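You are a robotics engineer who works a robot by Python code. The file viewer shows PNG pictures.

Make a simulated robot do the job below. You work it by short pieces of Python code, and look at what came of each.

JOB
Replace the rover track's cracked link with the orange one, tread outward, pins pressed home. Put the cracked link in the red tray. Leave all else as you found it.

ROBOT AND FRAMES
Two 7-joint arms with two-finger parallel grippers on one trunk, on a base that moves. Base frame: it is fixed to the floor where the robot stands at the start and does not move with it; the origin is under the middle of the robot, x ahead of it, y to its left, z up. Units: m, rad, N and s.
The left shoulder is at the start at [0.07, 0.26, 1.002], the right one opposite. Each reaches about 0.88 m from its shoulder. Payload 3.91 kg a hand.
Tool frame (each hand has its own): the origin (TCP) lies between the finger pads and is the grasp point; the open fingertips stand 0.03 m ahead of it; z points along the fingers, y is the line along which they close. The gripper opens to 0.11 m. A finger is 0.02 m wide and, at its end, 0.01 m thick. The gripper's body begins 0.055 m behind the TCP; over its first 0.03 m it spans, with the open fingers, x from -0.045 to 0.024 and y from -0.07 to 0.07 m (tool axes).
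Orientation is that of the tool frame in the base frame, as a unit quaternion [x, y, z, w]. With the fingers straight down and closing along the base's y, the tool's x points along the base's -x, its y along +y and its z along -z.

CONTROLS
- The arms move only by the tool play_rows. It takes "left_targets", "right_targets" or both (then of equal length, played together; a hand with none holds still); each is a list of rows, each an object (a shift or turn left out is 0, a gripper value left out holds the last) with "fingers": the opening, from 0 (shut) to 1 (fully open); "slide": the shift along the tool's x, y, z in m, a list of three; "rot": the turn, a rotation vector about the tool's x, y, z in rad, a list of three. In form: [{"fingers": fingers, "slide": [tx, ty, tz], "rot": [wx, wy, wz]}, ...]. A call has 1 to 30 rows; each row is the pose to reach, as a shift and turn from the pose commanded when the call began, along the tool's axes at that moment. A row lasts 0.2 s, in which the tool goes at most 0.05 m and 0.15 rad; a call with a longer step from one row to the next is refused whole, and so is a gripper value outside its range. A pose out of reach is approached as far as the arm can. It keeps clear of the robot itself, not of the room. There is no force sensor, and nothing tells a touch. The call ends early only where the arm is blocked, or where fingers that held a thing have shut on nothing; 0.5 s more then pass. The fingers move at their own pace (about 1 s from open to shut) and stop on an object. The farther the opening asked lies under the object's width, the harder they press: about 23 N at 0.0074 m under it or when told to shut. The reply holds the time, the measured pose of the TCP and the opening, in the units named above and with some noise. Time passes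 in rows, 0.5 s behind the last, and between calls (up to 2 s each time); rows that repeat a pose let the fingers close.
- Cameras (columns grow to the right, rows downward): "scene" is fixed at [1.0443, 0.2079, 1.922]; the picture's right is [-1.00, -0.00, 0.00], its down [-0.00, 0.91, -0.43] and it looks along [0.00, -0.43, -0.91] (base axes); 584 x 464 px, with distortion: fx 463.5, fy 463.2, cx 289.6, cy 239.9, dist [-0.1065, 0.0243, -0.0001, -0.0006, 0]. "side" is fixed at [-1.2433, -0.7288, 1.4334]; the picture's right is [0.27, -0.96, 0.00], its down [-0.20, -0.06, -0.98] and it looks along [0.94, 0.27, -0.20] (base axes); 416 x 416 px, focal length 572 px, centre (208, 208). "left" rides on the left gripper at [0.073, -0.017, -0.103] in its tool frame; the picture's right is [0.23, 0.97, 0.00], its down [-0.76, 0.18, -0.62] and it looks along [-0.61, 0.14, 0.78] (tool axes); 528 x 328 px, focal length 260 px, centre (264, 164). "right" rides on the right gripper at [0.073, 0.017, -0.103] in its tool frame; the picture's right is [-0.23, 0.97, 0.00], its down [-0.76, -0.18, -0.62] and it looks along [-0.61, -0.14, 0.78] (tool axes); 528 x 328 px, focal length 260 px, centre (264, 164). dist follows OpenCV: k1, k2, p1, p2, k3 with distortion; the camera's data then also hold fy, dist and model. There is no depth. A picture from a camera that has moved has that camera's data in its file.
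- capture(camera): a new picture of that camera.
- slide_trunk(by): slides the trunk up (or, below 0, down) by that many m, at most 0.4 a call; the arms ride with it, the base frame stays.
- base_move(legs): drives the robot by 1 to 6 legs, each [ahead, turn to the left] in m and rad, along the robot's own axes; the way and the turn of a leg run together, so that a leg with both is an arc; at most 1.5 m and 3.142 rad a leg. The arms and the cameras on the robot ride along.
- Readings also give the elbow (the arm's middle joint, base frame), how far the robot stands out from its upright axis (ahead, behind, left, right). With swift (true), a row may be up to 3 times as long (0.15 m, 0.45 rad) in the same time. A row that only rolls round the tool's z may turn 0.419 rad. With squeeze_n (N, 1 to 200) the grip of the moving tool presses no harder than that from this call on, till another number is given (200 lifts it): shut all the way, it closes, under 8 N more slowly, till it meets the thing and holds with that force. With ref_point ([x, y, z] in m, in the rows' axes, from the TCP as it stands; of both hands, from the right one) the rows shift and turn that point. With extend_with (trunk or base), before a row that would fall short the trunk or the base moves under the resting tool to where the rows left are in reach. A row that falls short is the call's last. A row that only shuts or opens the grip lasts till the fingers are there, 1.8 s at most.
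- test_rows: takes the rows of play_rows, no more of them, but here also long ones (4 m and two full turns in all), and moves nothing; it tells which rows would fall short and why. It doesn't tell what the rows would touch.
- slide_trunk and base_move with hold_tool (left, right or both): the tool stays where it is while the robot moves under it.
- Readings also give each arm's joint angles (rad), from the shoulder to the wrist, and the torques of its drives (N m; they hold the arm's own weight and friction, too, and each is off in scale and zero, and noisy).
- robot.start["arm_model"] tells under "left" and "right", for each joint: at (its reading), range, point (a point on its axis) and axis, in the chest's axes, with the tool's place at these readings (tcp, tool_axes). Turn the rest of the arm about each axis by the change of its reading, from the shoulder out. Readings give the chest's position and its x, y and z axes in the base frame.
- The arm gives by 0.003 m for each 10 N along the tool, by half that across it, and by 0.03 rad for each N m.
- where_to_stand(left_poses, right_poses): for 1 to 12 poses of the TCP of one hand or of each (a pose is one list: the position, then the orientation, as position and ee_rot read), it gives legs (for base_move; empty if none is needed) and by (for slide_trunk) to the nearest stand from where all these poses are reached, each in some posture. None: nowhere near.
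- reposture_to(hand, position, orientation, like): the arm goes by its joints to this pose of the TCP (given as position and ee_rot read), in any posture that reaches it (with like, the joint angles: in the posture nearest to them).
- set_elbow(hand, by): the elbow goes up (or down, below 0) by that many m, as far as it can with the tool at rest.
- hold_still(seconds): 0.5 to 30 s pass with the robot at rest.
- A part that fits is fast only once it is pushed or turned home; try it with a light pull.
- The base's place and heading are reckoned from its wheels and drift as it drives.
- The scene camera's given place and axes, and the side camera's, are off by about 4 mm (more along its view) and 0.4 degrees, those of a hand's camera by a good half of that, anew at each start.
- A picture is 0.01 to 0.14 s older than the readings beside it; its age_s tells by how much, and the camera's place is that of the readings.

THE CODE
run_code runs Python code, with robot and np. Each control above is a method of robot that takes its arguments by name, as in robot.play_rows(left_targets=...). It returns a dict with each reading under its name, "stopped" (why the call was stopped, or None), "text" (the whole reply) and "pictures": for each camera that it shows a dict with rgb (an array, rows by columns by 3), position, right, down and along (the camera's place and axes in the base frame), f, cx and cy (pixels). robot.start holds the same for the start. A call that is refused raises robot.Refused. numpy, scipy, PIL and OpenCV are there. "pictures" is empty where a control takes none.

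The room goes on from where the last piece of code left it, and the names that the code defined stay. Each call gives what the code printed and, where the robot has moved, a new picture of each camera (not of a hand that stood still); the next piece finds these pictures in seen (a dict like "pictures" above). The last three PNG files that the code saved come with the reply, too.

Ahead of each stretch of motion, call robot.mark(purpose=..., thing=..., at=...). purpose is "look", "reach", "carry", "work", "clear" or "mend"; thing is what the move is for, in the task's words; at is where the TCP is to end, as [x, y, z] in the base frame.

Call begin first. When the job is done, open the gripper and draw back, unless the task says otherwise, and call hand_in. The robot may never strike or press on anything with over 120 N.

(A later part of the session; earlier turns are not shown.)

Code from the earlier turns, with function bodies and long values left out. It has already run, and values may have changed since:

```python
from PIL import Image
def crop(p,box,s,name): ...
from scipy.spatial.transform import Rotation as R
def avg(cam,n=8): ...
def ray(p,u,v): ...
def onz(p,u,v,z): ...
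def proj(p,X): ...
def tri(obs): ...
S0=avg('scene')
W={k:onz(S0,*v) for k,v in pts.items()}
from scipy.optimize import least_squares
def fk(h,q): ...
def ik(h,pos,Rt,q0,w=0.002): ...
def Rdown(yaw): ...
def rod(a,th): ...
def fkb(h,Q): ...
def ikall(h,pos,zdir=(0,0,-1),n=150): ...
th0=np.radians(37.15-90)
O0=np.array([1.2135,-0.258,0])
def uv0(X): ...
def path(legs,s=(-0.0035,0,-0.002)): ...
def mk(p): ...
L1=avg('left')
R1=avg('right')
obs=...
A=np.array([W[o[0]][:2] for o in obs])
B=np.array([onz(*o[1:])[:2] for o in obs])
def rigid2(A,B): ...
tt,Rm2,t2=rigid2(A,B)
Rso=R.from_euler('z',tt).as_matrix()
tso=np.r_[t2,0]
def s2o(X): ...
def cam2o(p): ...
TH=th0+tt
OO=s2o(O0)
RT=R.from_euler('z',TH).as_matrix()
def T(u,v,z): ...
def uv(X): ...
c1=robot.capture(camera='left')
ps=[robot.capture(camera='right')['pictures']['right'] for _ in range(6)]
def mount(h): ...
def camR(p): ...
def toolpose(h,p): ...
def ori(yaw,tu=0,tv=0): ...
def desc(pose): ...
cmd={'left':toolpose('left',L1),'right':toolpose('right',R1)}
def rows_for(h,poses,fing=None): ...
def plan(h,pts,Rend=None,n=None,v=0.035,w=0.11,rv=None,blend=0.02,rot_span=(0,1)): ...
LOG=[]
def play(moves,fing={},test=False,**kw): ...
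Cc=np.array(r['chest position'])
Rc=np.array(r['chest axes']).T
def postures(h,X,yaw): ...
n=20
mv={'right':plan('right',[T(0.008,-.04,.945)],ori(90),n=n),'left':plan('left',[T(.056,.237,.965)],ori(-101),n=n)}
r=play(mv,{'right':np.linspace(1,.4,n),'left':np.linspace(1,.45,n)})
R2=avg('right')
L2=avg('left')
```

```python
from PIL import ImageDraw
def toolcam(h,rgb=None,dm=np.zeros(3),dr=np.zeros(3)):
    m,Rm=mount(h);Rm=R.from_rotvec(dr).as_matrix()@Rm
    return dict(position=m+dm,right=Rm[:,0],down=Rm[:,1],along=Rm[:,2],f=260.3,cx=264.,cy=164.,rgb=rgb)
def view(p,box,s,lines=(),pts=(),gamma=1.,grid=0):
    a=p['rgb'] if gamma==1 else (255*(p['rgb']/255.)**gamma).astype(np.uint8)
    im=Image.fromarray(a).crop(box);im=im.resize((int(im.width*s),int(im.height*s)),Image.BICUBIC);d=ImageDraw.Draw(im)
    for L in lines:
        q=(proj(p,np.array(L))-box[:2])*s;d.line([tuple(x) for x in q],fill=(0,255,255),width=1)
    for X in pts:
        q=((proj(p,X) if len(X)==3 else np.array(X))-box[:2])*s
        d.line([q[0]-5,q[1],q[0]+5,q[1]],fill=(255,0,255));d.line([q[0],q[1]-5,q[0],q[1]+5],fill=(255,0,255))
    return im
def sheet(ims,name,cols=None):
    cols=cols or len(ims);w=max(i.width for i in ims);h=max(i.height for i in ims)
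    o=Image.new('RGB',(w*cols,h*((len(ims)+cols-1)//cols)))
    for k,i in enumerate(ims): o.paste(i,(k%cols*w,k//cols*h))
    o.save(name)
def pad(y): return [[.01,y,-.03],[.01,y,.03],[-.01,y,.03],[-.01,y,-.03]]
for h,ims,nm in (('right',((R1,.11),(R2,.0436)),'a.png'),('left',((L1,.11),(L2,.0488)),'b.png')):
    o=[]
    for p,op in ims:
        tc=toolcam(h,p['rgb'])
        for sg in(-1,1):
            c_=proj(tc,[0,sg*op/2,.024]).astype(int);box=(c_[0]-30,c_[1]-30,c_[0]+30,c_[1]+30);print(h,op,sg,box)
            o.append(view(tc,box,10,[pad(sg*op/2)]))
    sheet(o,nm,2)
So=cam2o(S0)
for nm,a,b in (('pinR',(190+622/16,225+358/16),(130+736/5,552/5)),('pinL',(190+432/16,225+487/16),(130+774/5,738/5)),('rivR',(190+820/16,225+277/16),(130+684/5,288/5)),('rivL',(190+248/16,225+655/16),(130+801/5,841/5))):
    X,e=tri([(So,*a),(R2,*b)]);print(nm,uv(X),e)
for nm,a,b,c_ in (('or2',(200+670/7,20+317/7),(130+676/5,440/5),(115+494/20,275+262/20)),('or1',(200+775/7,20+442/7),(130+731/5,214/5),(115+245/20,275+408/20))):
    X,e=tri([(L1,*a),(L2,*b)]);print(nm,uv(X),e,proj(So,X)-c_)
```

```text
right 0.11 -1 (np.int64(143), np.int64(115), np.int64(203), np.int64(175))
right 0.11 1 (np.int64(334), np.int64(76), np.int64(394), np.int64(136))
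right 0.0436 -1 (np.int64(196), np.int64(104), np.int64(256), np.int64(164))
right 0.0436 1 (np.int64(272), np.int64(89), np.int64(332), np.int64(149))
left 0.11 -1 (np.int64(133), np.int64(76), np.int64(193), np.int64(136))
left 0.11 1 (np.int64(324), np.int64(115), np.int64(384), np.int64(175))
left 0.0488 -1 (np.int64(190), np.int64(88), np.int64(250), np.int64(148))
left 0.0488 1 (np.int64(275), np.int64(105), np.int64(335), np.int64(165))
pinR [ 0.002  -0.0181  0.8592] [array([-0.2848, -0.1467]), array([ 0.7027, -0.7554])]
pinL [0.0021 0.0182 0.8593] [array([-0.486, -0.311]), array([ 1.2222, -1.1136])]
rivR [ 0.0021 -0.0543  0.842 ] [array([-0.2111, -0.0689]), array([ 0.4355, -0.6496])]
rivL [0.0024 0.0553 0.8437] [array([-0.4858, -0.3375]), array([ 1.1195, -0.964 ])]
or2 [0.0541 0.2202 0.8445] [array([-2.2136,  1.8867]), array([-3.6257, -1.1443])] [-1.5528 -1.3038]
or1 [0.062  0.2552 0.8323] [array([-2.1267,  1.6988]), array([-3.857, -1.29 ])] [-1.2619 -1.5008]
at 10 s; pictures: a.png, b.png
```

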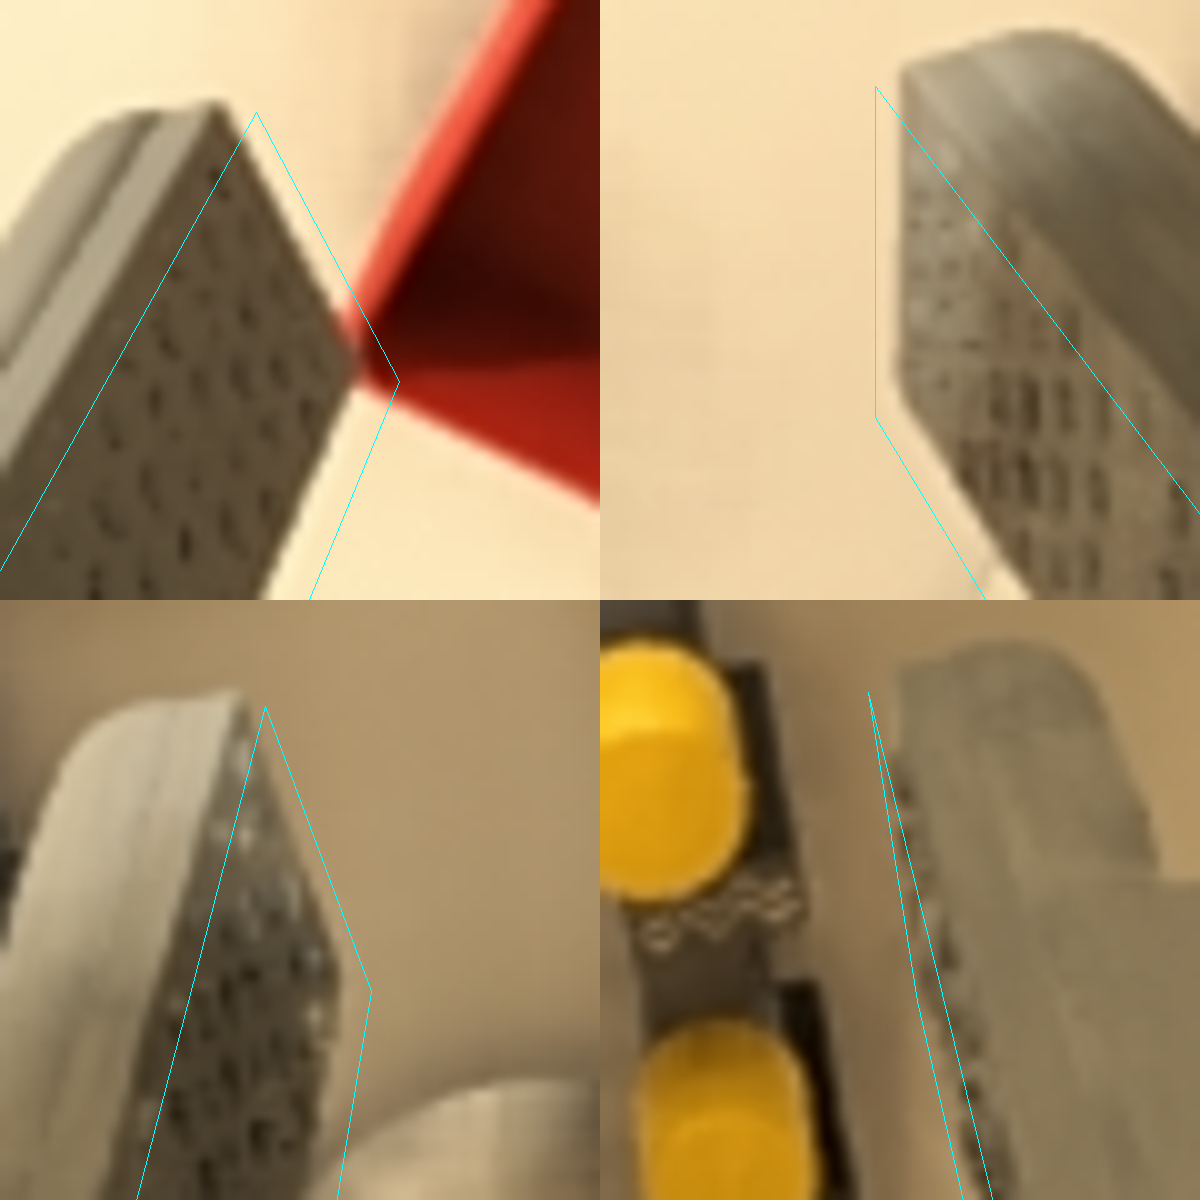

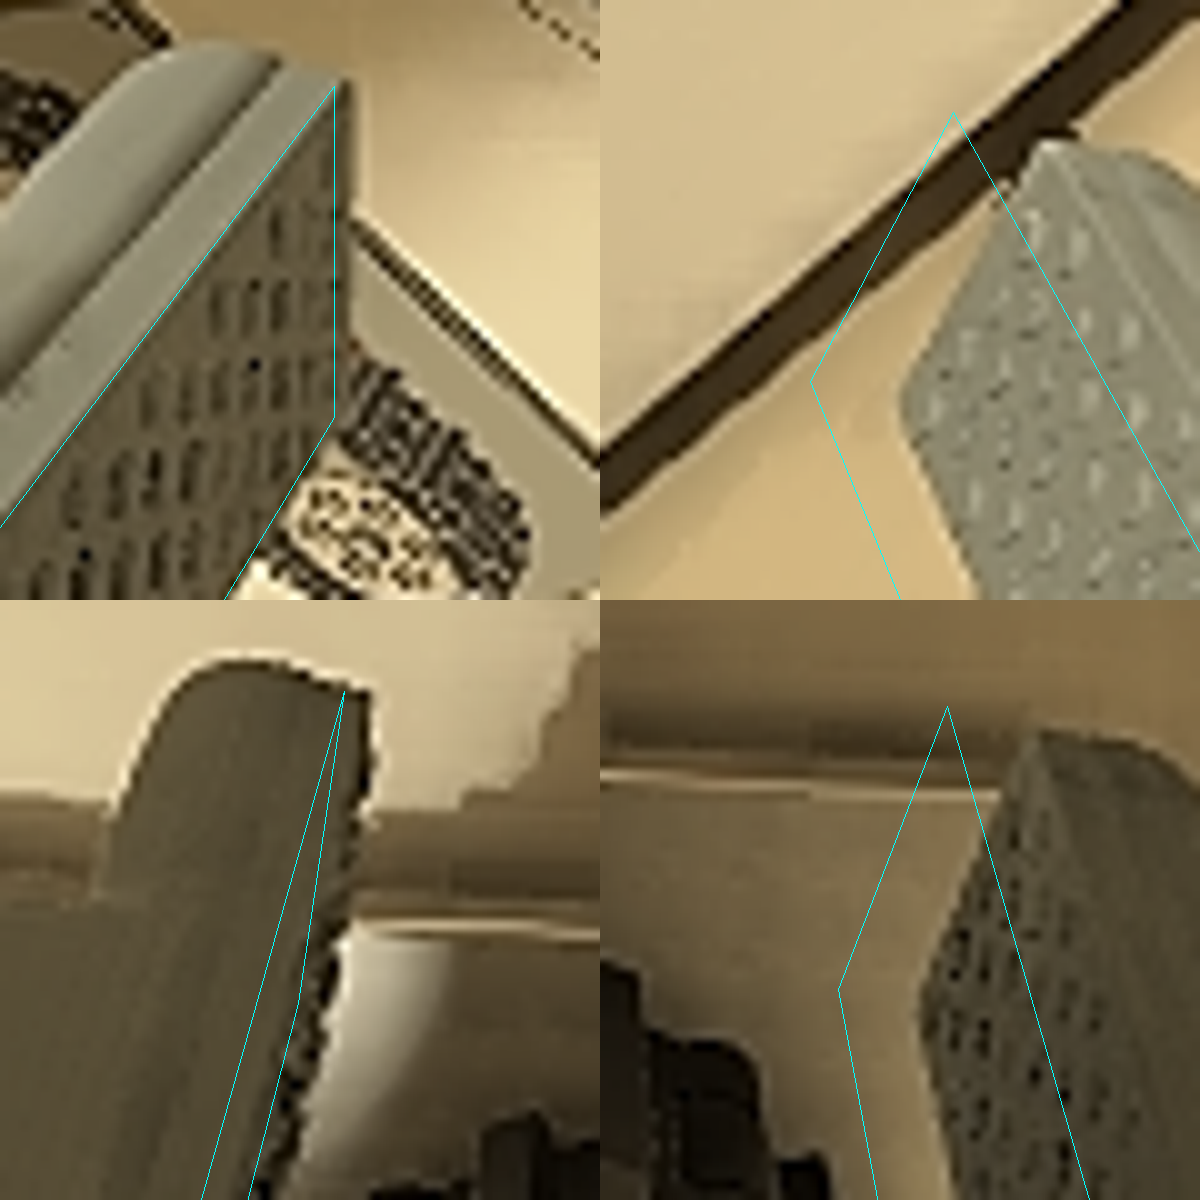

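```python
scr={'right':[(69,258),(143,246),(351,215),(453,201)],'left':[(81,207),(185,223),(399,256),(474,268)]}
o=[]
for h,p in(('right',R2),('left',L2)):
    for u,v in scr[h]: o.append(view(p,(u-17,v-15,u+18,v+15),10,pts=[(u+.5,v+.5)],gamma=.7))
sheet(o,'a.png',4)
```

```text
at 10 s; pictures: a.png
```

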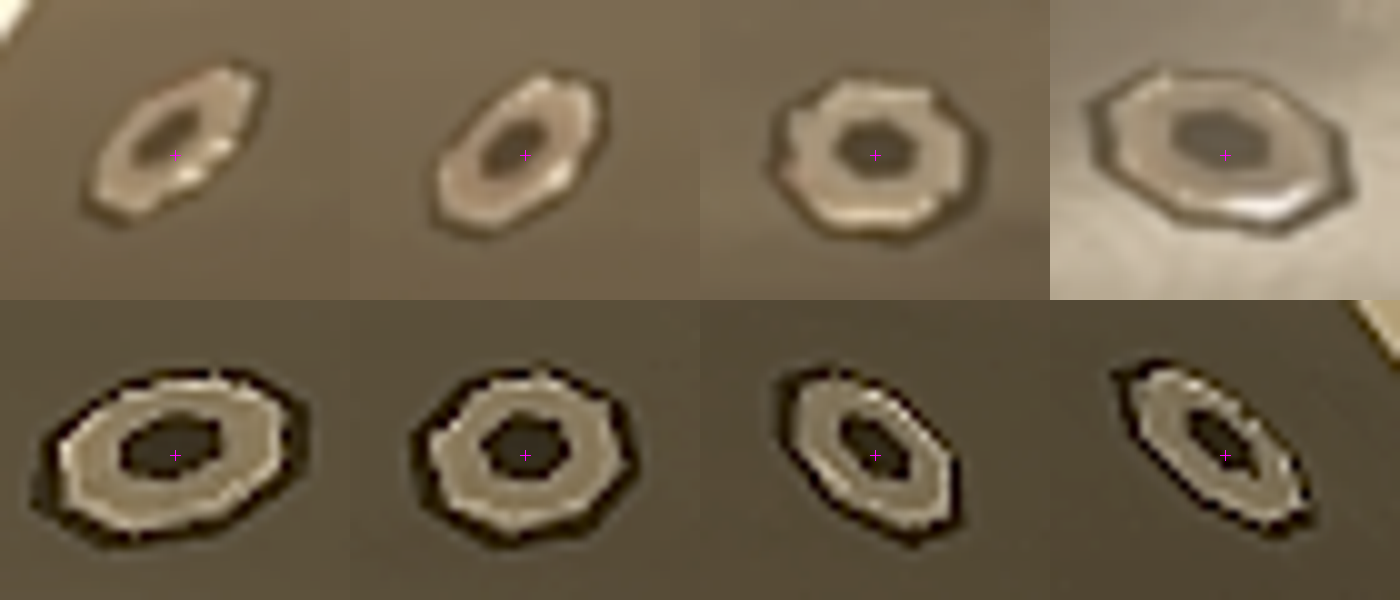

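```python
sc={'right':[(168,138),(513-350,149),(877-700,149),(1221-1050,141)],'left':[(171,147),(525-350,148),(876-700,148),(1223-1050,142)]}
SC={h:[(u-17+a/10,v-15+b/10) for (u,v),(a,b) in zip(scr[h],sc[h])] for h in scr}
FO=[('right',.11,-1,1,143+22.2,115+10.0),('right',.11,-1,-1,143+36.2,115+36.5),('right',.11,1,1,334+30.0,76+7.2),('right',.11,1,-1,334+29.9,76+39.2),
('right',.0436,-1,1,196+24.0,104+9.0),('right',.0436,-1,-1,196+34.2,104+37.5),('right',.0436,1,1,272+29.8,89+6.8),
('left',.11,-1,1,133+35.2,76+8.4),('left',.11,1,1,324+44.0,115+14.0),('left',.11,1,-1,324+29.7,115+40.5),('left',.0488,-1,1,190+37.0,88+9.3),('left',.0488,1,1,275+43.2,105+13.2),('left',.0488,1,-1,275+32.0,105+41.0)]
def fres(x):
    cs={'right':toolcam('right',None,x[0:3],x[3:6]),'left':toolcam('left',None,x[6:9],x[9:12])};e,hw,sx,sz,y1,y2=x[12:18];o=[]
    for h,op,sg,nf,u,v in FO: o+=list((proj(cs[h],[nf*hw,sg*(op/2+e),.03])-[u,v])/.4)
    for h in SC:
        for y,q in zip((-y2,-y1,y1,y2),SC[h]): o+=list((proj(cs[h],[sx,y,sz])-q)/.2)
    return np.r_[o,x[0:3]/.0025,x[6:9]/.0025,x[3:6]/.004,x[9:12]/.004]
s=least_squares(fres,np.r_[np.zeros(12),.0015,.01,.024,-.064,.02,.04],x_scale=1e-3);FX=s.x
print(np.round(s.x*1000,2));print(np.round(np.sqrt(np.diag(np.linalg.inv(s.jac.T@s.jac)))*1000,2));print(np.round(s.fun,1))
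CAL={'right':(FX[0:3],FX[3:6]),'left':(FX[6:9],FX[9:12])}
def wcam(h,p,pose=None):
    """camera in table (u,v,z) coordinates with calibrated mount"""
    pos,Rt=pose or toolpose(h,p);tc=toolcam(h,p['rgb'],*CAL[h]);M=RT.T@Rt
    q=dict(tc);q['position']=uv(pos)+M@tc['position']
    for k in('right','down','along'): q[k]=M@tc[k]
    return q
Su=dict(So);Su['position']=uv(So['position'])
for k in('right','down','along'): Su[k]=RT.T@So[k]
r2=wcam('right',R2);l1=wcam('left',L1);l2=wcam('left',L2)
for nm,a,b in (('pinR',(190+622/16,225+358/16),(130+736/5,552/5)),('pinL',(190+432/16,225+487/16),(130+774/5,738/5)),('rivR',(190+820/16,225+277/16),(130+684/5,288/5)),('rivL',(190+248/16,225+655/16),(130+801/5,841/5))):
    X,e=tri([(Su,*a),(r2,*b)]);print(nm,X,e)
for nm,a,b in (('or2',(200+670/7,20+317/7),(130+676/5,440/5)),('or1',(200+775/7,20+442/7),(130+731/5,214/5))):
    X,e=tri([(l1,*a),(l2,*b)]);print(nm,X,e)
```

```text
[ -0.8   -0.76  -0.18  -3.53  -1.94  -4.36  -1.62  -1.93   1.9    9.11
   2.43  -4.02   1.51   9.74  24.35 -65.43  25.35  46.18]
[0.46 0.19 0.55 0.89 2.8  1.12 0.46 0.21 0.54 0.93 2.8  1.2  0.17 0.08
 0.4  0.45 0.18 0.31]
[ 0.7  0.3  0.9 -0.   0.6 -1.5 -0.1 -0.3 -1.1  1.4 -0.5  0.1 -1.2  0.6
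  0.1 -0.1  0.6  0.3 -0.7 -0.1 -0.5  0.4  0.2 -0.6 -0.5 -0.4  0.  -0.5
 -0.  -0.2  0.   0.6  0.1 -0.1  0.1  0.3 -0.1  0.  -0.  -0.3  0.1  0.1
 -0.3 -0.3 -0.1 -0.6 -0.8  0.8 -0.9 -0.5 -1.1  2.3  0.6 -1. ]
pinR [ 0.0014 -0.0178  0.861 ] [array([-0.3609, -0.184 ]), array([ 0.9018, -0.9464])]
pinL [0.0014 0.0184 0.8609] [array([-0.5246, -0.3323]), array([ 1.3237, -1.1878])]
rivR [ 0.0016 -0.0538  0.8439] [array([-0.3339, -0.1071]), array([ 0.7105, -1.0285])]
rivL [0.0016 0.0554 0.8455] [array([-0.4917, -0.338 ]), array([ 1.1335, -0.9585])]
or2 [0.0537 0.2177 0.839 ] [array([-0.0168,  0.0142]), array([-0.0268, -0.0086])]
or1 [0.0616 0.2531 0.8258] [array([-0.0007,  0.0007]), array([-0.0009,  0.0002])]
at 10 s; pictures: none, as the robot has not moved
```

```python
r=play({'right':plan('right',[T(0.001,-.018,.905)],ori(90),n=4)},{'right':np.linspace(.38,.3,4)})
R3=avg('right');r3=wcam('right',R3)
view(r3,(150,0,380,200),5).save('a.png')
```

```text
right cmd uvz(mm) [  1. -18. 905.] yaw 90.00 zaxis(uv,deg) [0. 0.] 
   cam uvz(mm) [  0.98 -18.56 904.85] yaw 90.32 zaxis(uv,deg) [-0.11 -0.17] 
   read [  0.9 -17.1 905.3] open 0.0328 elbow [-0.001 -0.259  1.24 ] chestz 1.0012 
   q [2.281, 0.101, -1.998, 1.841, -1.045, 0.593, 2.155] tq [24.54, 6.23, 4.19, -2.09, -0.19, 0.04, 0.18]
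at 11 s; pictures: scene, right, side, a.png
```

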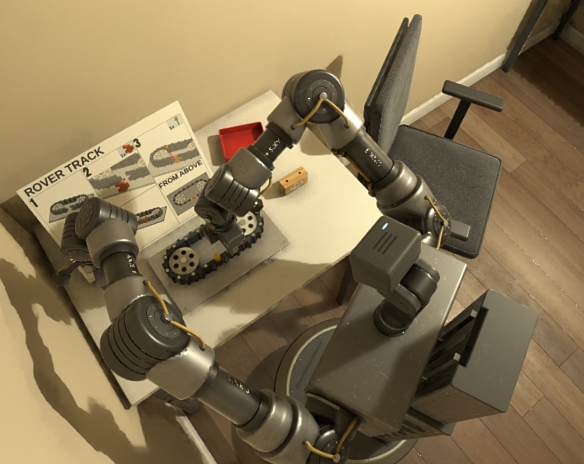

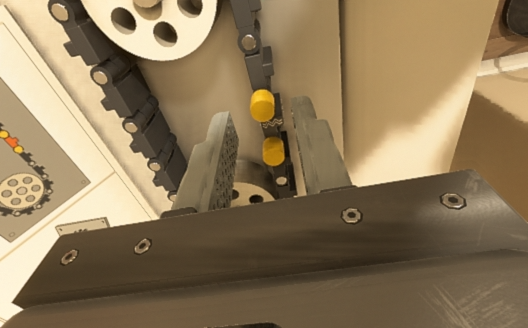

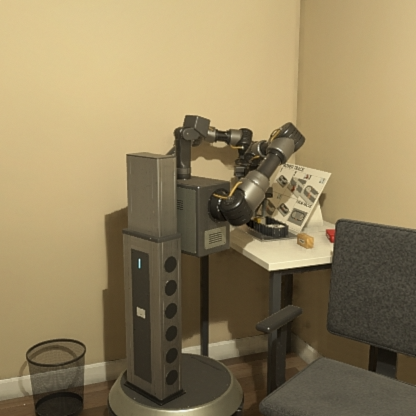

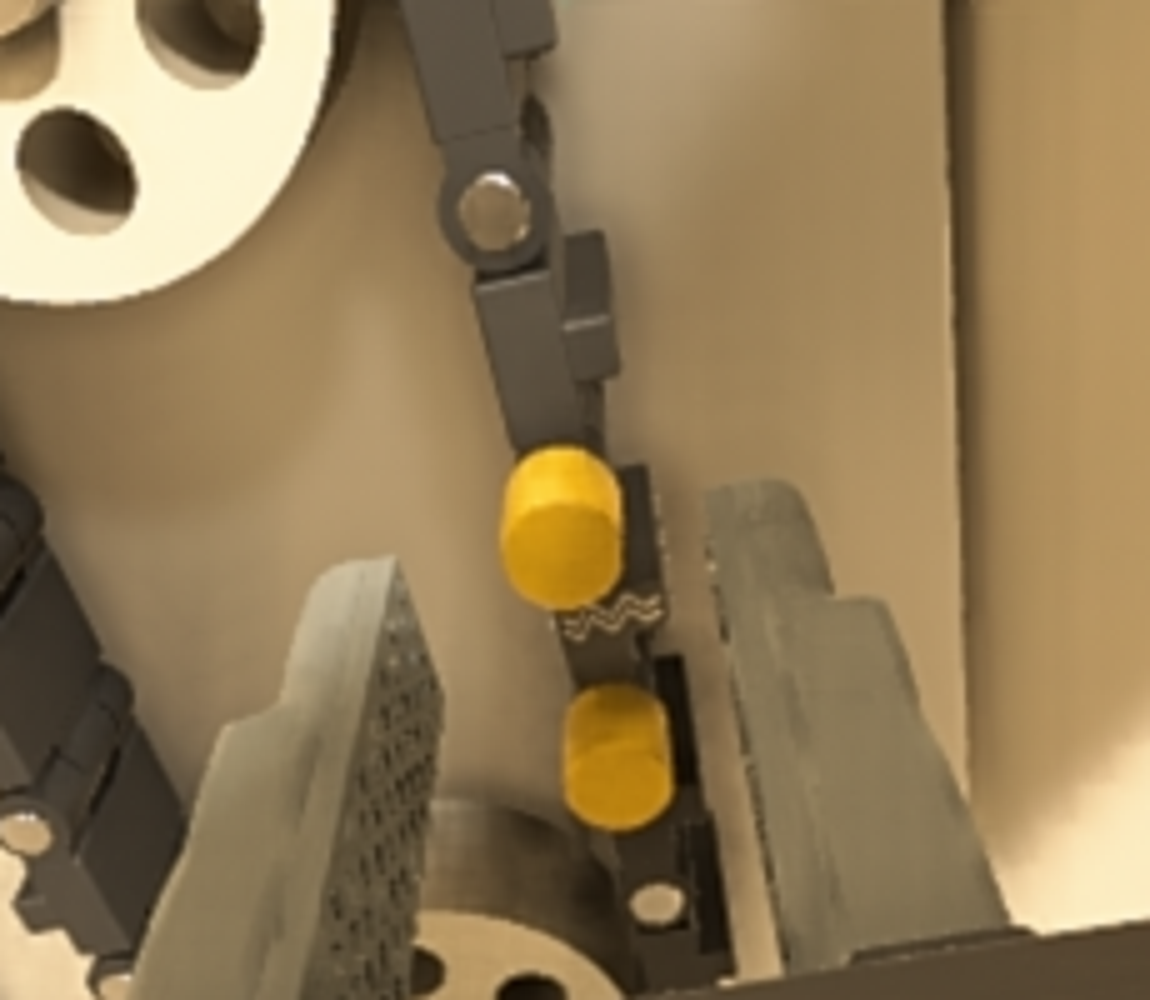

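```python
from scipy.ndimage import map_coordinates,gaussian_filter1d
def samp(img,q):
    img=img.astype(float)
    if img.ndim==2: img=img[...,None]
    return np.stack([map_coordinates(img[...,k],[q[...,1]-.5,q[...,0]-.5],order=1,mode='nearest') for k in range(img.shape[2])],-1)
def circ(c,px,z,r,band=.0016,sign=0,fixr=False,arc=None):
    X=onz(c,*px,z);a=np.linspace(0,2*np.pi,60,endpoint=False) if arc is None else np.radians(np.linspace(*arc,60));D=np.c_[np.cos(a),np.sin(a),0*a]
    for it in range(3):
        t=np.linspace(-band,band,41)*(1 if it==0 else .7)
        q=proj(c,X+(r+t)[None,:,None]*D[:,None]);ok=((q>1)&(q<[527,327])).all((1,2))
        g=gaussian_filter1d(samp(c['rgb'],q),4,axis=1,order=1,mode='nearest')
        g=np.linalg.norm(g,axis=2) if sign==0 else sign*g.sum(2)
        E=(X+(r+t[g.argmax(1)])[:,None]*D)[ok]
        s=least_squares(lambda x:np.r_[np.hypot(E[:,0]-x[0],E[:,1]-x[1])-(r if fixr else x[2]),1e-3*(x[2]-r)]*1e3,[X[0],X[1],r],loss='cauchy',f_scale=.15,x_scale=1e-3)
        X=np.array([s.x[0],s.x[1],z]);r=s.x[2]
    return proj(c,X),X,r,np.median(np.abs(s.fun))
def yellow(rgb):
    a=rgb.astype(float);return (a[...,0]-a[...,2])
def head_edges(c,px,rmax=22):
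    a=np.linspace(0,2*np.pi,72,endpoint=False);t=np.linspace(0,rmax,rmax*10+1);D=np.c_[np.cos(a),np.sin(a)]
    q=np.array(px)+t[None,:,None]*D[:,None];col=samp(c['rgb'],q);sat=(col[...,0]-col[...,2])/(col[...,0]+1)
    g=np.linalg.norm(gaussian_filter1d(col,5,axis=1,order=1,mode='nearest'),axis=2);out=[]
    for i in range(len(a)):
        k=np.argmax((sat[i]<.66)|(col[i,:,0]<70))
        if k<15: continue
        k=k-15+g[i,k-15:k+10].argmax();out.append(q[i,k])
    return np.array(out)
def rays(c,E):
    return c['right']*((E[:,:1]-c['cx'])/c['f'])+c['down']*((E[:,1:]-c['cy'])/c['f'])+c['along']
def cylres(c,E,top,r,hh,ax=(0,0,-1)):
    ax=np.array(ax,float);ax/=np.linalg.norm(ax);d=rays(c,E);o=c['position']-top
    d=d/(d@ax)[:,None];p0=o-d*(o@ax);dl=d-ax
    t=np.clip(-(p0*dl).sum(1)/(dl*dl).sum(1),0,hh);return np.linalg.norm(p0+dl*t[:,None],axis=1)-r
poseR2=LOG[0][1];poseR3=LOG[2][1]
r2=wcam('right',R2,poseR2);r3=wcam('right',R3,poseR3)
seed={'wa':((171,42),.84,.0058),'wb':((202,51.5),.84,.0058),'wc':((222.5,28.5),.84,.0058),'rivR':((266.8,57.6),.846,.004),'rivL':((290.2,168.2),.846,.004),'rivLL':((295,193),.846,.004),'b1':((125.5,35),.846,.004),'b2':((150,84.5),.846,.004),'b3':((170,124),.846,.004),'la':((247.5,180.5),.84,.0058),'lb':((233,191),.84,.0058),'lc':((268,185),.84,.0058)}
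LM={};LR={};VIEWS={}
def observe(c,names,band=.0016):
    o={}
    for k in names:
        px,X,rr,e=circ(c,proj(c,LM[k]),LM[k][2],LR[k],band=band,sign=1 if k[0] in 'wlh' else -1);o[k]=px;print('  ',k,np.round(px,2),np.round(X*1e3,2),'r %.2f e %.2f'%(rr*1e3,e))
    return o
for k,(px,z,rr) in seed.items(): LM[k]=onz(r2,*px,z);LR[k]=rr
o2=observe(r2,seed);o3=observe(r3,['wa','wb','wc','rivR','rivL','b1','b2','b3'],.002)
VIEWS['R2']=dict(h='right',p=R2,pose=poseR2,o=o2,heads={'pinR':head_edges(r2,(277,106)),'pinL':head_edges(r2,(284.6,143))})
VIEWS['R3']=dict(h='right',p=R3,pose=poseR3,o=o3,heads={'pinR':head_edges(r3,(262.4,105.5)),'pinL':head_edges(r3,(273.5,151.5))})
def showv(k,box,s,name):
    V=VIEWS[k];view(wcam(V['h'],V['p'],V['pose']),box,s,pts=list(V['o'].values())+[e for E in V.get('heads',{}).values() for e in E[::3]]).save(name)
showv('R2',(100,0,330,200),5,'a.png');showv('R3',(40,0,310,200),5,'b.png')
```

```text
wa [170.97  42.2 ] [ 69.56 -78.68 840.  ] r 6.78 e 0.07
   wb [202.12  51.95] [ 49.53 -66.97 840.  ] r 6.78 e 0.07
   wc [222.57  29.02] [ 29.31 -78.51 840.  ] r 6.84 e 0.06
   rivR [266.68  57.81] [  2.28 -53.46 846.  ] r 4.22 e 0.13
   rivL [290.21 168.15] [  2.51  56.62 846.  ] r 4.18 e 0.13
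   rivLL [295.43 193.52] [  2.8   93.51 846.  ] r 3.98 e 0.15
   b1 [125.29  36.71] [ 97.42 -90.33 846.  ] r 4.14 e 0.11
   b2 [150.09  85.11] [ 97.63 -53.85 846.  ] r 4.16 e 0.13
   b3 [170.22 124.11] [ 97.71 -17.4  846.  ] r 4.18 e 0.11
   la [247.92 180.61] [ 50.11  68.51 840.  ] r 6.64 e 0.11
   lb [233.07 191.06] [ 70.34  79.95 840.  ] r 6.66 e 0.13
   lc [268.37 185.23] [ 30.08  80.18 840.  ] r 6.54 e 0.14
   wa [123.62  21.37] [ 69.13 -79.52 840.  ] r 6.88 e 0.06
   wb [165.37  34.86] [ 49.03 -67.6  840.  ] r 6.91 e 0.07
   wc [189.79   3.86] [ 28.72 -79.07 840.  ] r 6.92 e 0.06
   rivR [248.98  42.56] [  1.33 -53.74 846.  ] r 4.12 e 0.07
   rivL [281.45 180.81] [  2.79  57.21 846.  ] r 4.37 e 0.14
   b1 [59.84 12.25] [ 97.35 -91.61 846.  ] r 4.13 e 0.08
   b2 [100.31  77.78] [ 97.79 -54.78 846.  ] r 4.10 e 0.07
   b3 [131.   127.56] [ 98.27 -17.88 846.  ] r 4.09 e 0.08
at 11 s; pictures: a.png, b.png
```

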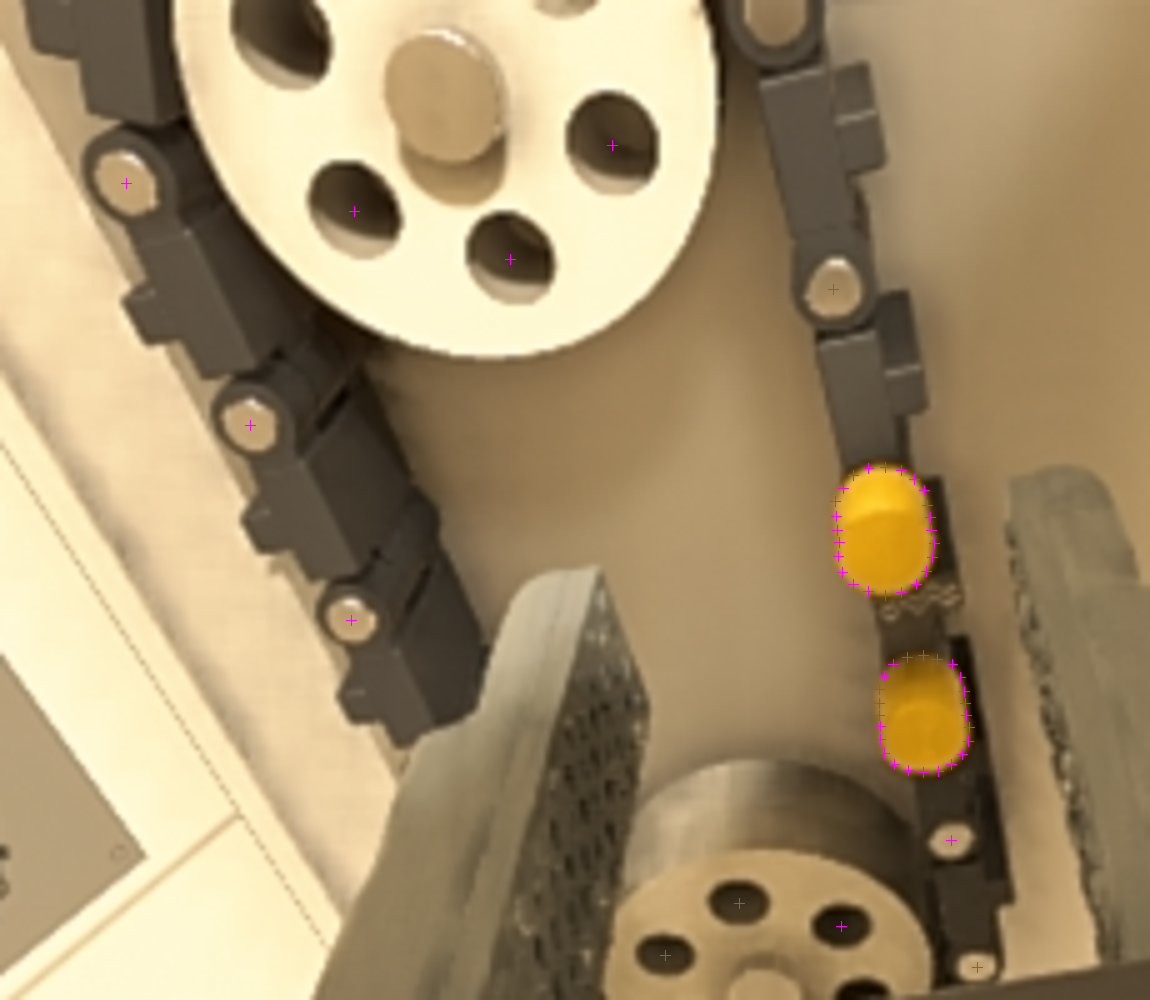

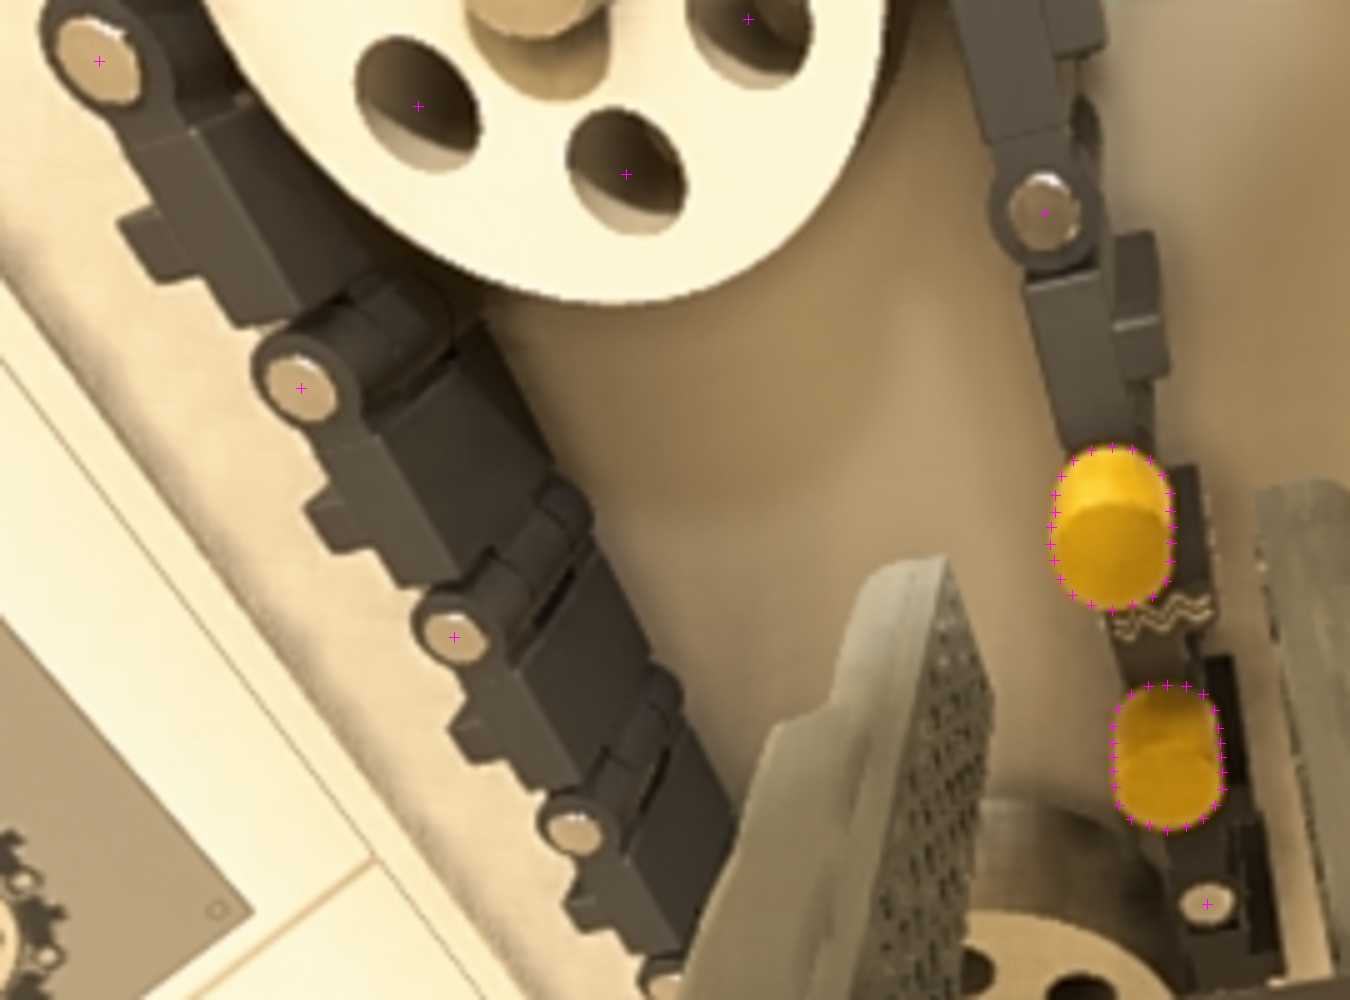

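```python
HEAD={'pinR':np.array([.002,-.018,.863]),'pinL':np.array([.002,.019,.863])};HP=[.007,.018]
def grp(k): return 'wheel' if k[0] in 'wl' else 'riv' if k[:3]=='riv' or k[0]=='b' else 'blk' if k[:4]=='hole' else k
def pert(pose,d): return pose[0]+RT@d[:3],R.from_rotvec(RT@d[3:]).as_matrix()@pose[1]
def BA(keys,sp=.0005,sr=.003,quiet=False):
    global FX
    lm=sorted({k for v in keys for k in VIEWS[v]['o']});gs=sorted({grp(k) for k in lm});hs=sorted({k for v in keys for k in VIEWS[v].get('heads',{})})
    x0=np.r_[FX,np.zeros(6*len(keys)),np.ravel([LM[k][:2] for k in lm]),[np.mean([LM[k][2] for k in lm if grp(k)==g]) for g in gs],np.ravel([HEAD[k] for k in hs]),HP]
    def un(x):
        i=18;d=x[i:i+6*len(keys)].reshape(-1,6);i+=6*len(keys);xy=x[i:i+2*len(lm)].reshape(-1,2);i+=2*len(lm);z=dict(zip(gs,x[i:i+len(gs)]));i+=len(gs)
        return d,{k:np.r_[a,z[grp(k)]] for k,a in zip(lm,xy)},dict(zip(hs,x[i:i+3*len(hs)].reshape(-1,3))),x[-2:]
    def f(x):
        CAL['right']=(x[0:3],x[3:6]);CAL['left']=(x[6:9],x[9:12]);d,L,Hd,hp=un(x);o=[fres(x[:18]),(d/np.r_[[sp]*3,[sr]*3]).ravel()]
        for v,dd in zip(keys,d):
            V=VIEWS[v];c=wcam(V['h'],V['p'],pert(V['pose'],dd))
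            o+=[(proj(c,L[k])-q)/(.12 if grp(k)!='riv' else .25) for k,q in V['o'].items()]
            o+=[cylres(c,E,Hd[k],*hp)/.0004 for k,E in V.get('heads',{}).items()]
        if 'pinR' in Hd and 'pinL' in Hd: o.append([(Hd['pinR'][2]-Hd['pinL'][2])/.0001])
        o.append((hp-[.007,.018])/.01)
        return np.concatenate(o)
    s=least_squares(f,x0,x_scale=1e-3,loss='soft_l1',max_nfev=25);f(s.x);d,L,Hd,hp=un(s.x);FX=s.x[:18].copy()
    LM.update(L);HEAD.update(Hd);HP[:]=hp
    for v,dd in zip(keys,d):
        V=VIEWS[v];V['true']=pert(V['pose'],dd);V['c']=wcam(V['h'],V['p'],V['true'])
        print(v,'d mm',np.round(dd[:3]*1e3,2),'deg',np.round(np.degrees(dd[3:]),2),'px',np.round(max(np.linalg.norm(proj(V['c'],L[k])-q) for k,q in V['o'].items()),2))
    if not quiet:
        for k in L: print(k,np.round(L[k]*1e3,2))
    for k in Hd: print(k,np.round(Hd[k]*1e3,2))
    print('r,h',np.array(hp)*1e3,'cal',np.round(FX[:12]*1e3,1))
BA(['R2','R3'])
```

```text
R2 d mm [-0.36  0.1  -0.11] deg [-0.    0.01 -0.17] px 0.36
R3 d mm [ 0.36 -0.1   0.11] deg [-0.03 -0.01  0.21] px 0.21
b1 [ 93.04 -91.33 853.28]
b2 [ 93.31 -56.14 853.28]
b3 [ 93.56 -20.95 853.28]
la [ 48.25  62.97 846.11]
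lb [ 67.9   73.99 846.11]
lc [ 28.87  74.34 846.11]
rivL [  2.05  50.47 853.28]
rivLL [  2.37  85.97 853.28]
rivR [  1.21 -55.48 853.28]
wa [ 66.73 -79.79 846.11]
wb [ 47.31 -68.37 846.11]
wc [ 27.73 -79.51 846.11]
pinL [  1.6   14.19 869.03]
pinR [  1.32 -20.88 869.02]
r,h [ 7.3273 14.2477] cal [-0.9 -0.8 -0.2 -3.7 -1.3 -4.4 -1.7 -1.9  1.9  9.3  3.2 -3.9]
at 11 s; pictures: none, as the robot has not moved
```

```python
import inspect
DIST=[('b1','b3',.072),('rivR','rivL',.108)]
def BA(keys,sp=.0006,sr=.003,quiet=False):
    global FX
    lm=sorted({k for v in keys for k in VIEWS[v]['o']});gs=sorted({grp(k) for k in lm});hs=sorted({k for v in keys for k in VIEWS[v].get('heads',{})})
    x0=np.r_[FX,np.ravel([VIEWS[v].get('d',np.zeros(6)) for v in keys]),np.ravel([LM[k][:2] for k in lm]),[np.mean([LM[k][2] for k in lm if grp(k)==g]) for g in gs],np.ravel([HEAD[k] for k in hs]),HP]
    def un(x):
        i=18;d=x[i:i+6*len(keys)].reshape(-1,6);i+=6*len(keys);xy=x[i:i+2*len(lm)].reshape(-1,2);i+=2*len(lm);z=dict(zip(gs,x[i:i+len(gs)]));i+=len(gs)
        return d,{k:np.r_[a,z[grp(k)]] for k,a in zip(lm,xy)},dict(zip(hs,x[i:i+3*len(hs)].reshape(-1,3))),x[-2:]
    def f(x):
        CAL['right']=(x[0:3],x[3:6]);CAL['left']=(x[6:9],x[9:12]);d,L,Hd,hp=un(x);o=[fres(x[:18]),(d/np.r_[[sp]*3,[sr]*3]).ravel()]
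        for v,dd in zip(keys,d):
            V=VIEWS[v];c=wcam(V['h'],V['p'],pert(V['pose'],dd))
            o+=[(proj(c,L[k])-q)/(.12 if grp(k)!='riv' else .25) for k,q in V['o'].items()]
            o+=[cylres(c,E,Hd[k],*hp)/.0004 for k,E in V.get('heads',{}).items()]
        if 'pinR' in Hd and 'pinL' in Hd: o.append([(Hd['pinR'][2]-Hd['pinL'][2])/.0001])
        o.append([(np.linalg.norm((L[a]-L[b])[:2])-dd)/.00015 for a,b,dd in DIST if a in L and b in L])
        o.append((hp-[.007,.018])/.01)
        return np.concatenate(o)
    s=least_squares(f,x0,x_scale=1e-3,loss='soft_l1',f_scale=2,max_nfev=25);f(s.x);d,L,Hd,hp=un(s.x);FX=s.x[:18].copy()
    LM.update(L);HEAD.update(Hd);HP[:]=hp
    for v,dd in zip(keys,d):
        V=VIEWS[v];V['d']=dd;V['true']=pert(V['pose'],dd);V['c']=wcam(V['h'],V['p'],V['true'])
        print(v,'d mm',np.round(dd[:3]*1e3,2),'deg',np.round(np.degrees(dd[3:]),2),'px',np.round(max(np.linalg.norm(proj(V['c'],L[k])-q) for k,q in V['o'].items()),2))
    if not quiet:
        for k in L: print(k,np.round(L[k]*1e3,2))
    for k in Hd: print(k,np.round(Hd[k]*1e3,2))
    print('r,h',np.array(hp)*1e3,'cal',np.round(FX[:12]*1e3,1))
BA(['R2','R3'])
# scale check in the scene picture: wheel holes
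for k,px in (('w',[(749,296),(793,268),(840,287),(845,335),(801,362),(753,343)]),('l',[(395,523),(441,494),(489,513),(492,565),(446,595),(397,575)])):
    print(np.mean([circ(Su,(110+a/6,170+b/6),.842,.0068,band=.004,sign=1)[1] for a,b in px],0))
c=VIEWS['R3']['c'];c2=VIEWS['R2']['c']
print('link corner',tri([(c,150+476/5,285/5),(c2,130+667/5,344/5)]))
```

```text
R2 d mm [-0.35 -0.07  0.27] deg [-0.03 -0.04 -0.19] px 0.31
R3 d mm [ 0.35  0.07 -0.27] deg [-0.04  0.    0.2 ] px 0.22
b1 [ 95.28 -91.24 849.68]
b2 [ 95.56 -55.29 849.68]
b3 [ 95.82 -19.31 849.68]
la [ 49.45  65.93 842.69]
lb [ 69.47  77.16 842.69]
lc [ 29.71  77.5  842.69]
rivL [  2.39  53.43 849.68]
rivLL [  2.74  89.63 849.68]
rivR [  1.54 -54.59 849.68]
wa [ 68.27 -79.47 842.69]
wb [ 48.48 -67.82 842.69]
wc [ 28.52 -79.17 842.69]
pinL [  1.9   16.23 866.12]
pinR [  1.6  -19.46 866.1 ]
r,h [ 7.4595 14.5286] cal [-1.  -0.8 -0.3 -3.5 -0.8 -4.3 -1.8 -1.9  1.8  9.2  3.5 -4. ]
[ 0.0459 -0.0898  0.842 ]
[0.0465 0.0914 0.842 ]
link corner (array([ 0.006 , -0.0467,  0.8473]), [array([-0.1411,  0.2478]), array([ 0.1129, -0.1899])])
at 11 s; pictures: none, as the robot has not moved
```

```python
ZG=.8815
ps=plan('right',[T(.0013,-.0195,ZG)],n=3)
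r=play({'right':ps+[ps[-1]]},{'right':[.28,.25,.22,0]})
R4=avg('right');r4=wcam('right',R4,cmd['right']);poseR4=cmd['right']
view(r4,(100,0,380,200),5).save('a.png')
```

```text
right cmd uvz(mm) [  1.3 -19.5 881.5] yaw 90.00 zaxis(uv,deg) [0. 0.] 
   cam uvz(mm) [  1.   -19.1  880.89] yaw 90.14 zaxis(uv,deg) [ 0.05 -0.1 ] 
   read [  2.  -19.7 881.7] open 0.0135 elbow [ 0.008 -0.256  1.222] chestz 1.0012 
   q [2.236, 0.103, -2.005, 1.868, -1.035, 0.532, 2.175] tq [24.44, 5.37, 4.44, -1.46, 0.02, -0.05, 0.19]
at 13 s; pictures: scene, right, side, a.png
```

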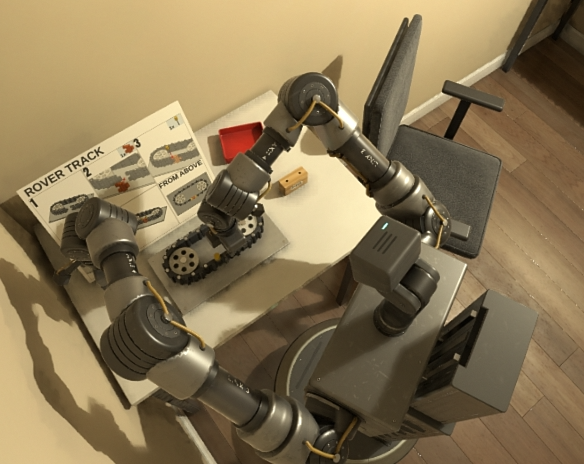

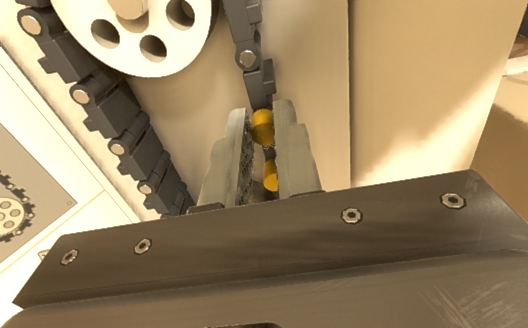

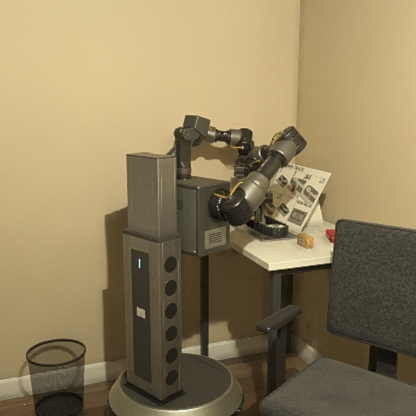

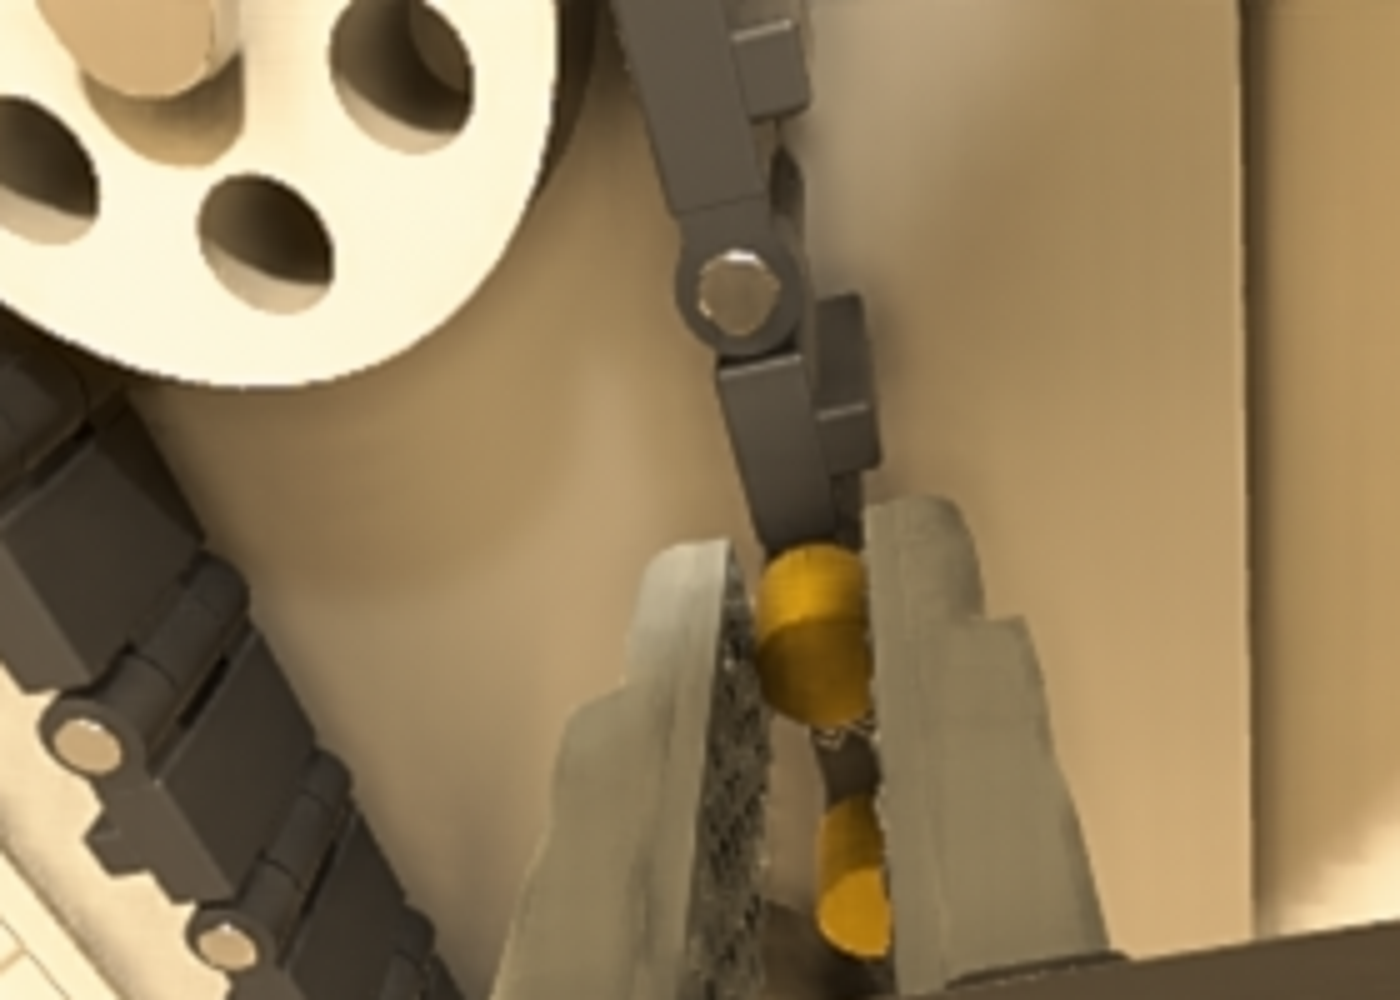

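```python
def addview(name,h,p,names,pose=None,band=.0018,heads={}):
    pose=pose or cmd[h];c=wcam(h,p,pose)
    VIEWS[name]=dict(h=h,p=p,pose=pose,o=observe(c,names,band),heads=heads)
LM['b4']=np.array([.0961,.0167,.8497]);LR['b4']=.004
for k in LR:
    if k[0] in 'wl': LR[k]=.0067
addview('R4','right',R4,['wa','wb','wc','rivR','b1','b2','b3','b4'])
BA(['R2','R3','R4'])
robot.mark(purpose='work',thing='first pin of the cracked link',at=list(T(.0013,-.0195,ZG+.056)))
r=play({'right':[(T(.0013,-.0195,ZG+d),ori(90)) for d in (.002,.005,.009,.014,.021,.03,.04,.05,.056)]})
R5=avg('right');r5=wcam('right',R5,cmd['right']);poseR5=cmd['right']
view(r5,(160,0,360,200),6).save('a.png')
```

```text
wa [105.53  34.48] [ 68.29 -79.48 842.69] r 6.84 e 0.06
   wb [153.33  49.35] [ 48.48 -67.7  842.69] r 6.82 e 0.06
   wc [180.43  15.07] [ 28.37 -79.01 842.69] r 6.83 e 0.06
   rivR [247.43  58.57] [  1.54 -54.28 849.68] r 4.00 e 0.12
   b1 [31.09 25.08] [ 95.43 -91.37 849.68] r 4.03 e 0.07
   b2 [80.98 96.79] [ 95.86 -55.23 849.68] r 4.03 e 0.06
   b3 [117.62 149.29] [ 96.22 -19.11 849.68] r 4.01 e 0.07
   b4 [145.65 189.7 ] [ 96.69  17.25 849.7 ] r 3.96 e 0.13
R2 d mm [-0.38 -0.04  0.42] deg [-0.02 -0.04 -0.26] px 0.25
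R3 d mm [ 0.32  0.15 -0.12] deg [-0.03 -0.02  0.12] px 0.33
R4 d mm [ 0.06 -0.11 -0.28] deg [-0.    0.04  0.11] px 0.1
b1 [ 95.12 -91.29 849.91]
b2 [ 95.46 -55.34 849.91]
b3 [ 95.78 -19.36 849.91]
b4 [ 96.2   16.89 849.91]
la [ 49.6   66.1  842.72]
lb [ 69.66  77.31 842.72]
lc [ 29.86  77.7  842.72]
rivL [  2.48  53.48 849.91]
rivLL [  2.87  89.69 849.91]
rivR [  1.53 -54.54 849.91]
wa [ 68.23 -79.47 842.72]
wb [ 48.44 -67.78 842.72]
wc [ 28.43 -79.1  842.72]
pinL [  1.94  16.37 866.2 ]
pinR [  1.59 -19.34 866.18]
r,h [ 7.4628 14.5324] cal [-0.9 -0.8 -0.2 -3.6 -1.1 -4.4 -1.7 -1.9  1.8  9.2  3.2 -3.9]
right cmd uvz(mm) [  1.3 -19.5 937.5] yaw 90.00 zaxis(uv,deg) [0. 0.] 
   cam uvz(mm) [  1.77 -21.32 936.64] yaw 90.29 zaxis(uv,deg) [-0.02 -0.28] 
   read [  0.3 -19.6 937.4] open 0.0134 elbow [-0.01  -0.264  1.256] chestz 1.0015 
   q [2.342, 0.108, -1.984, 1.813, -1.068, 0.67, 2.128] tq [24.12, 6.51, 3.63, -2.46, -0.28, -0.01, 0.11]
at 15 s; pictures: scene, right, side, a.png
```

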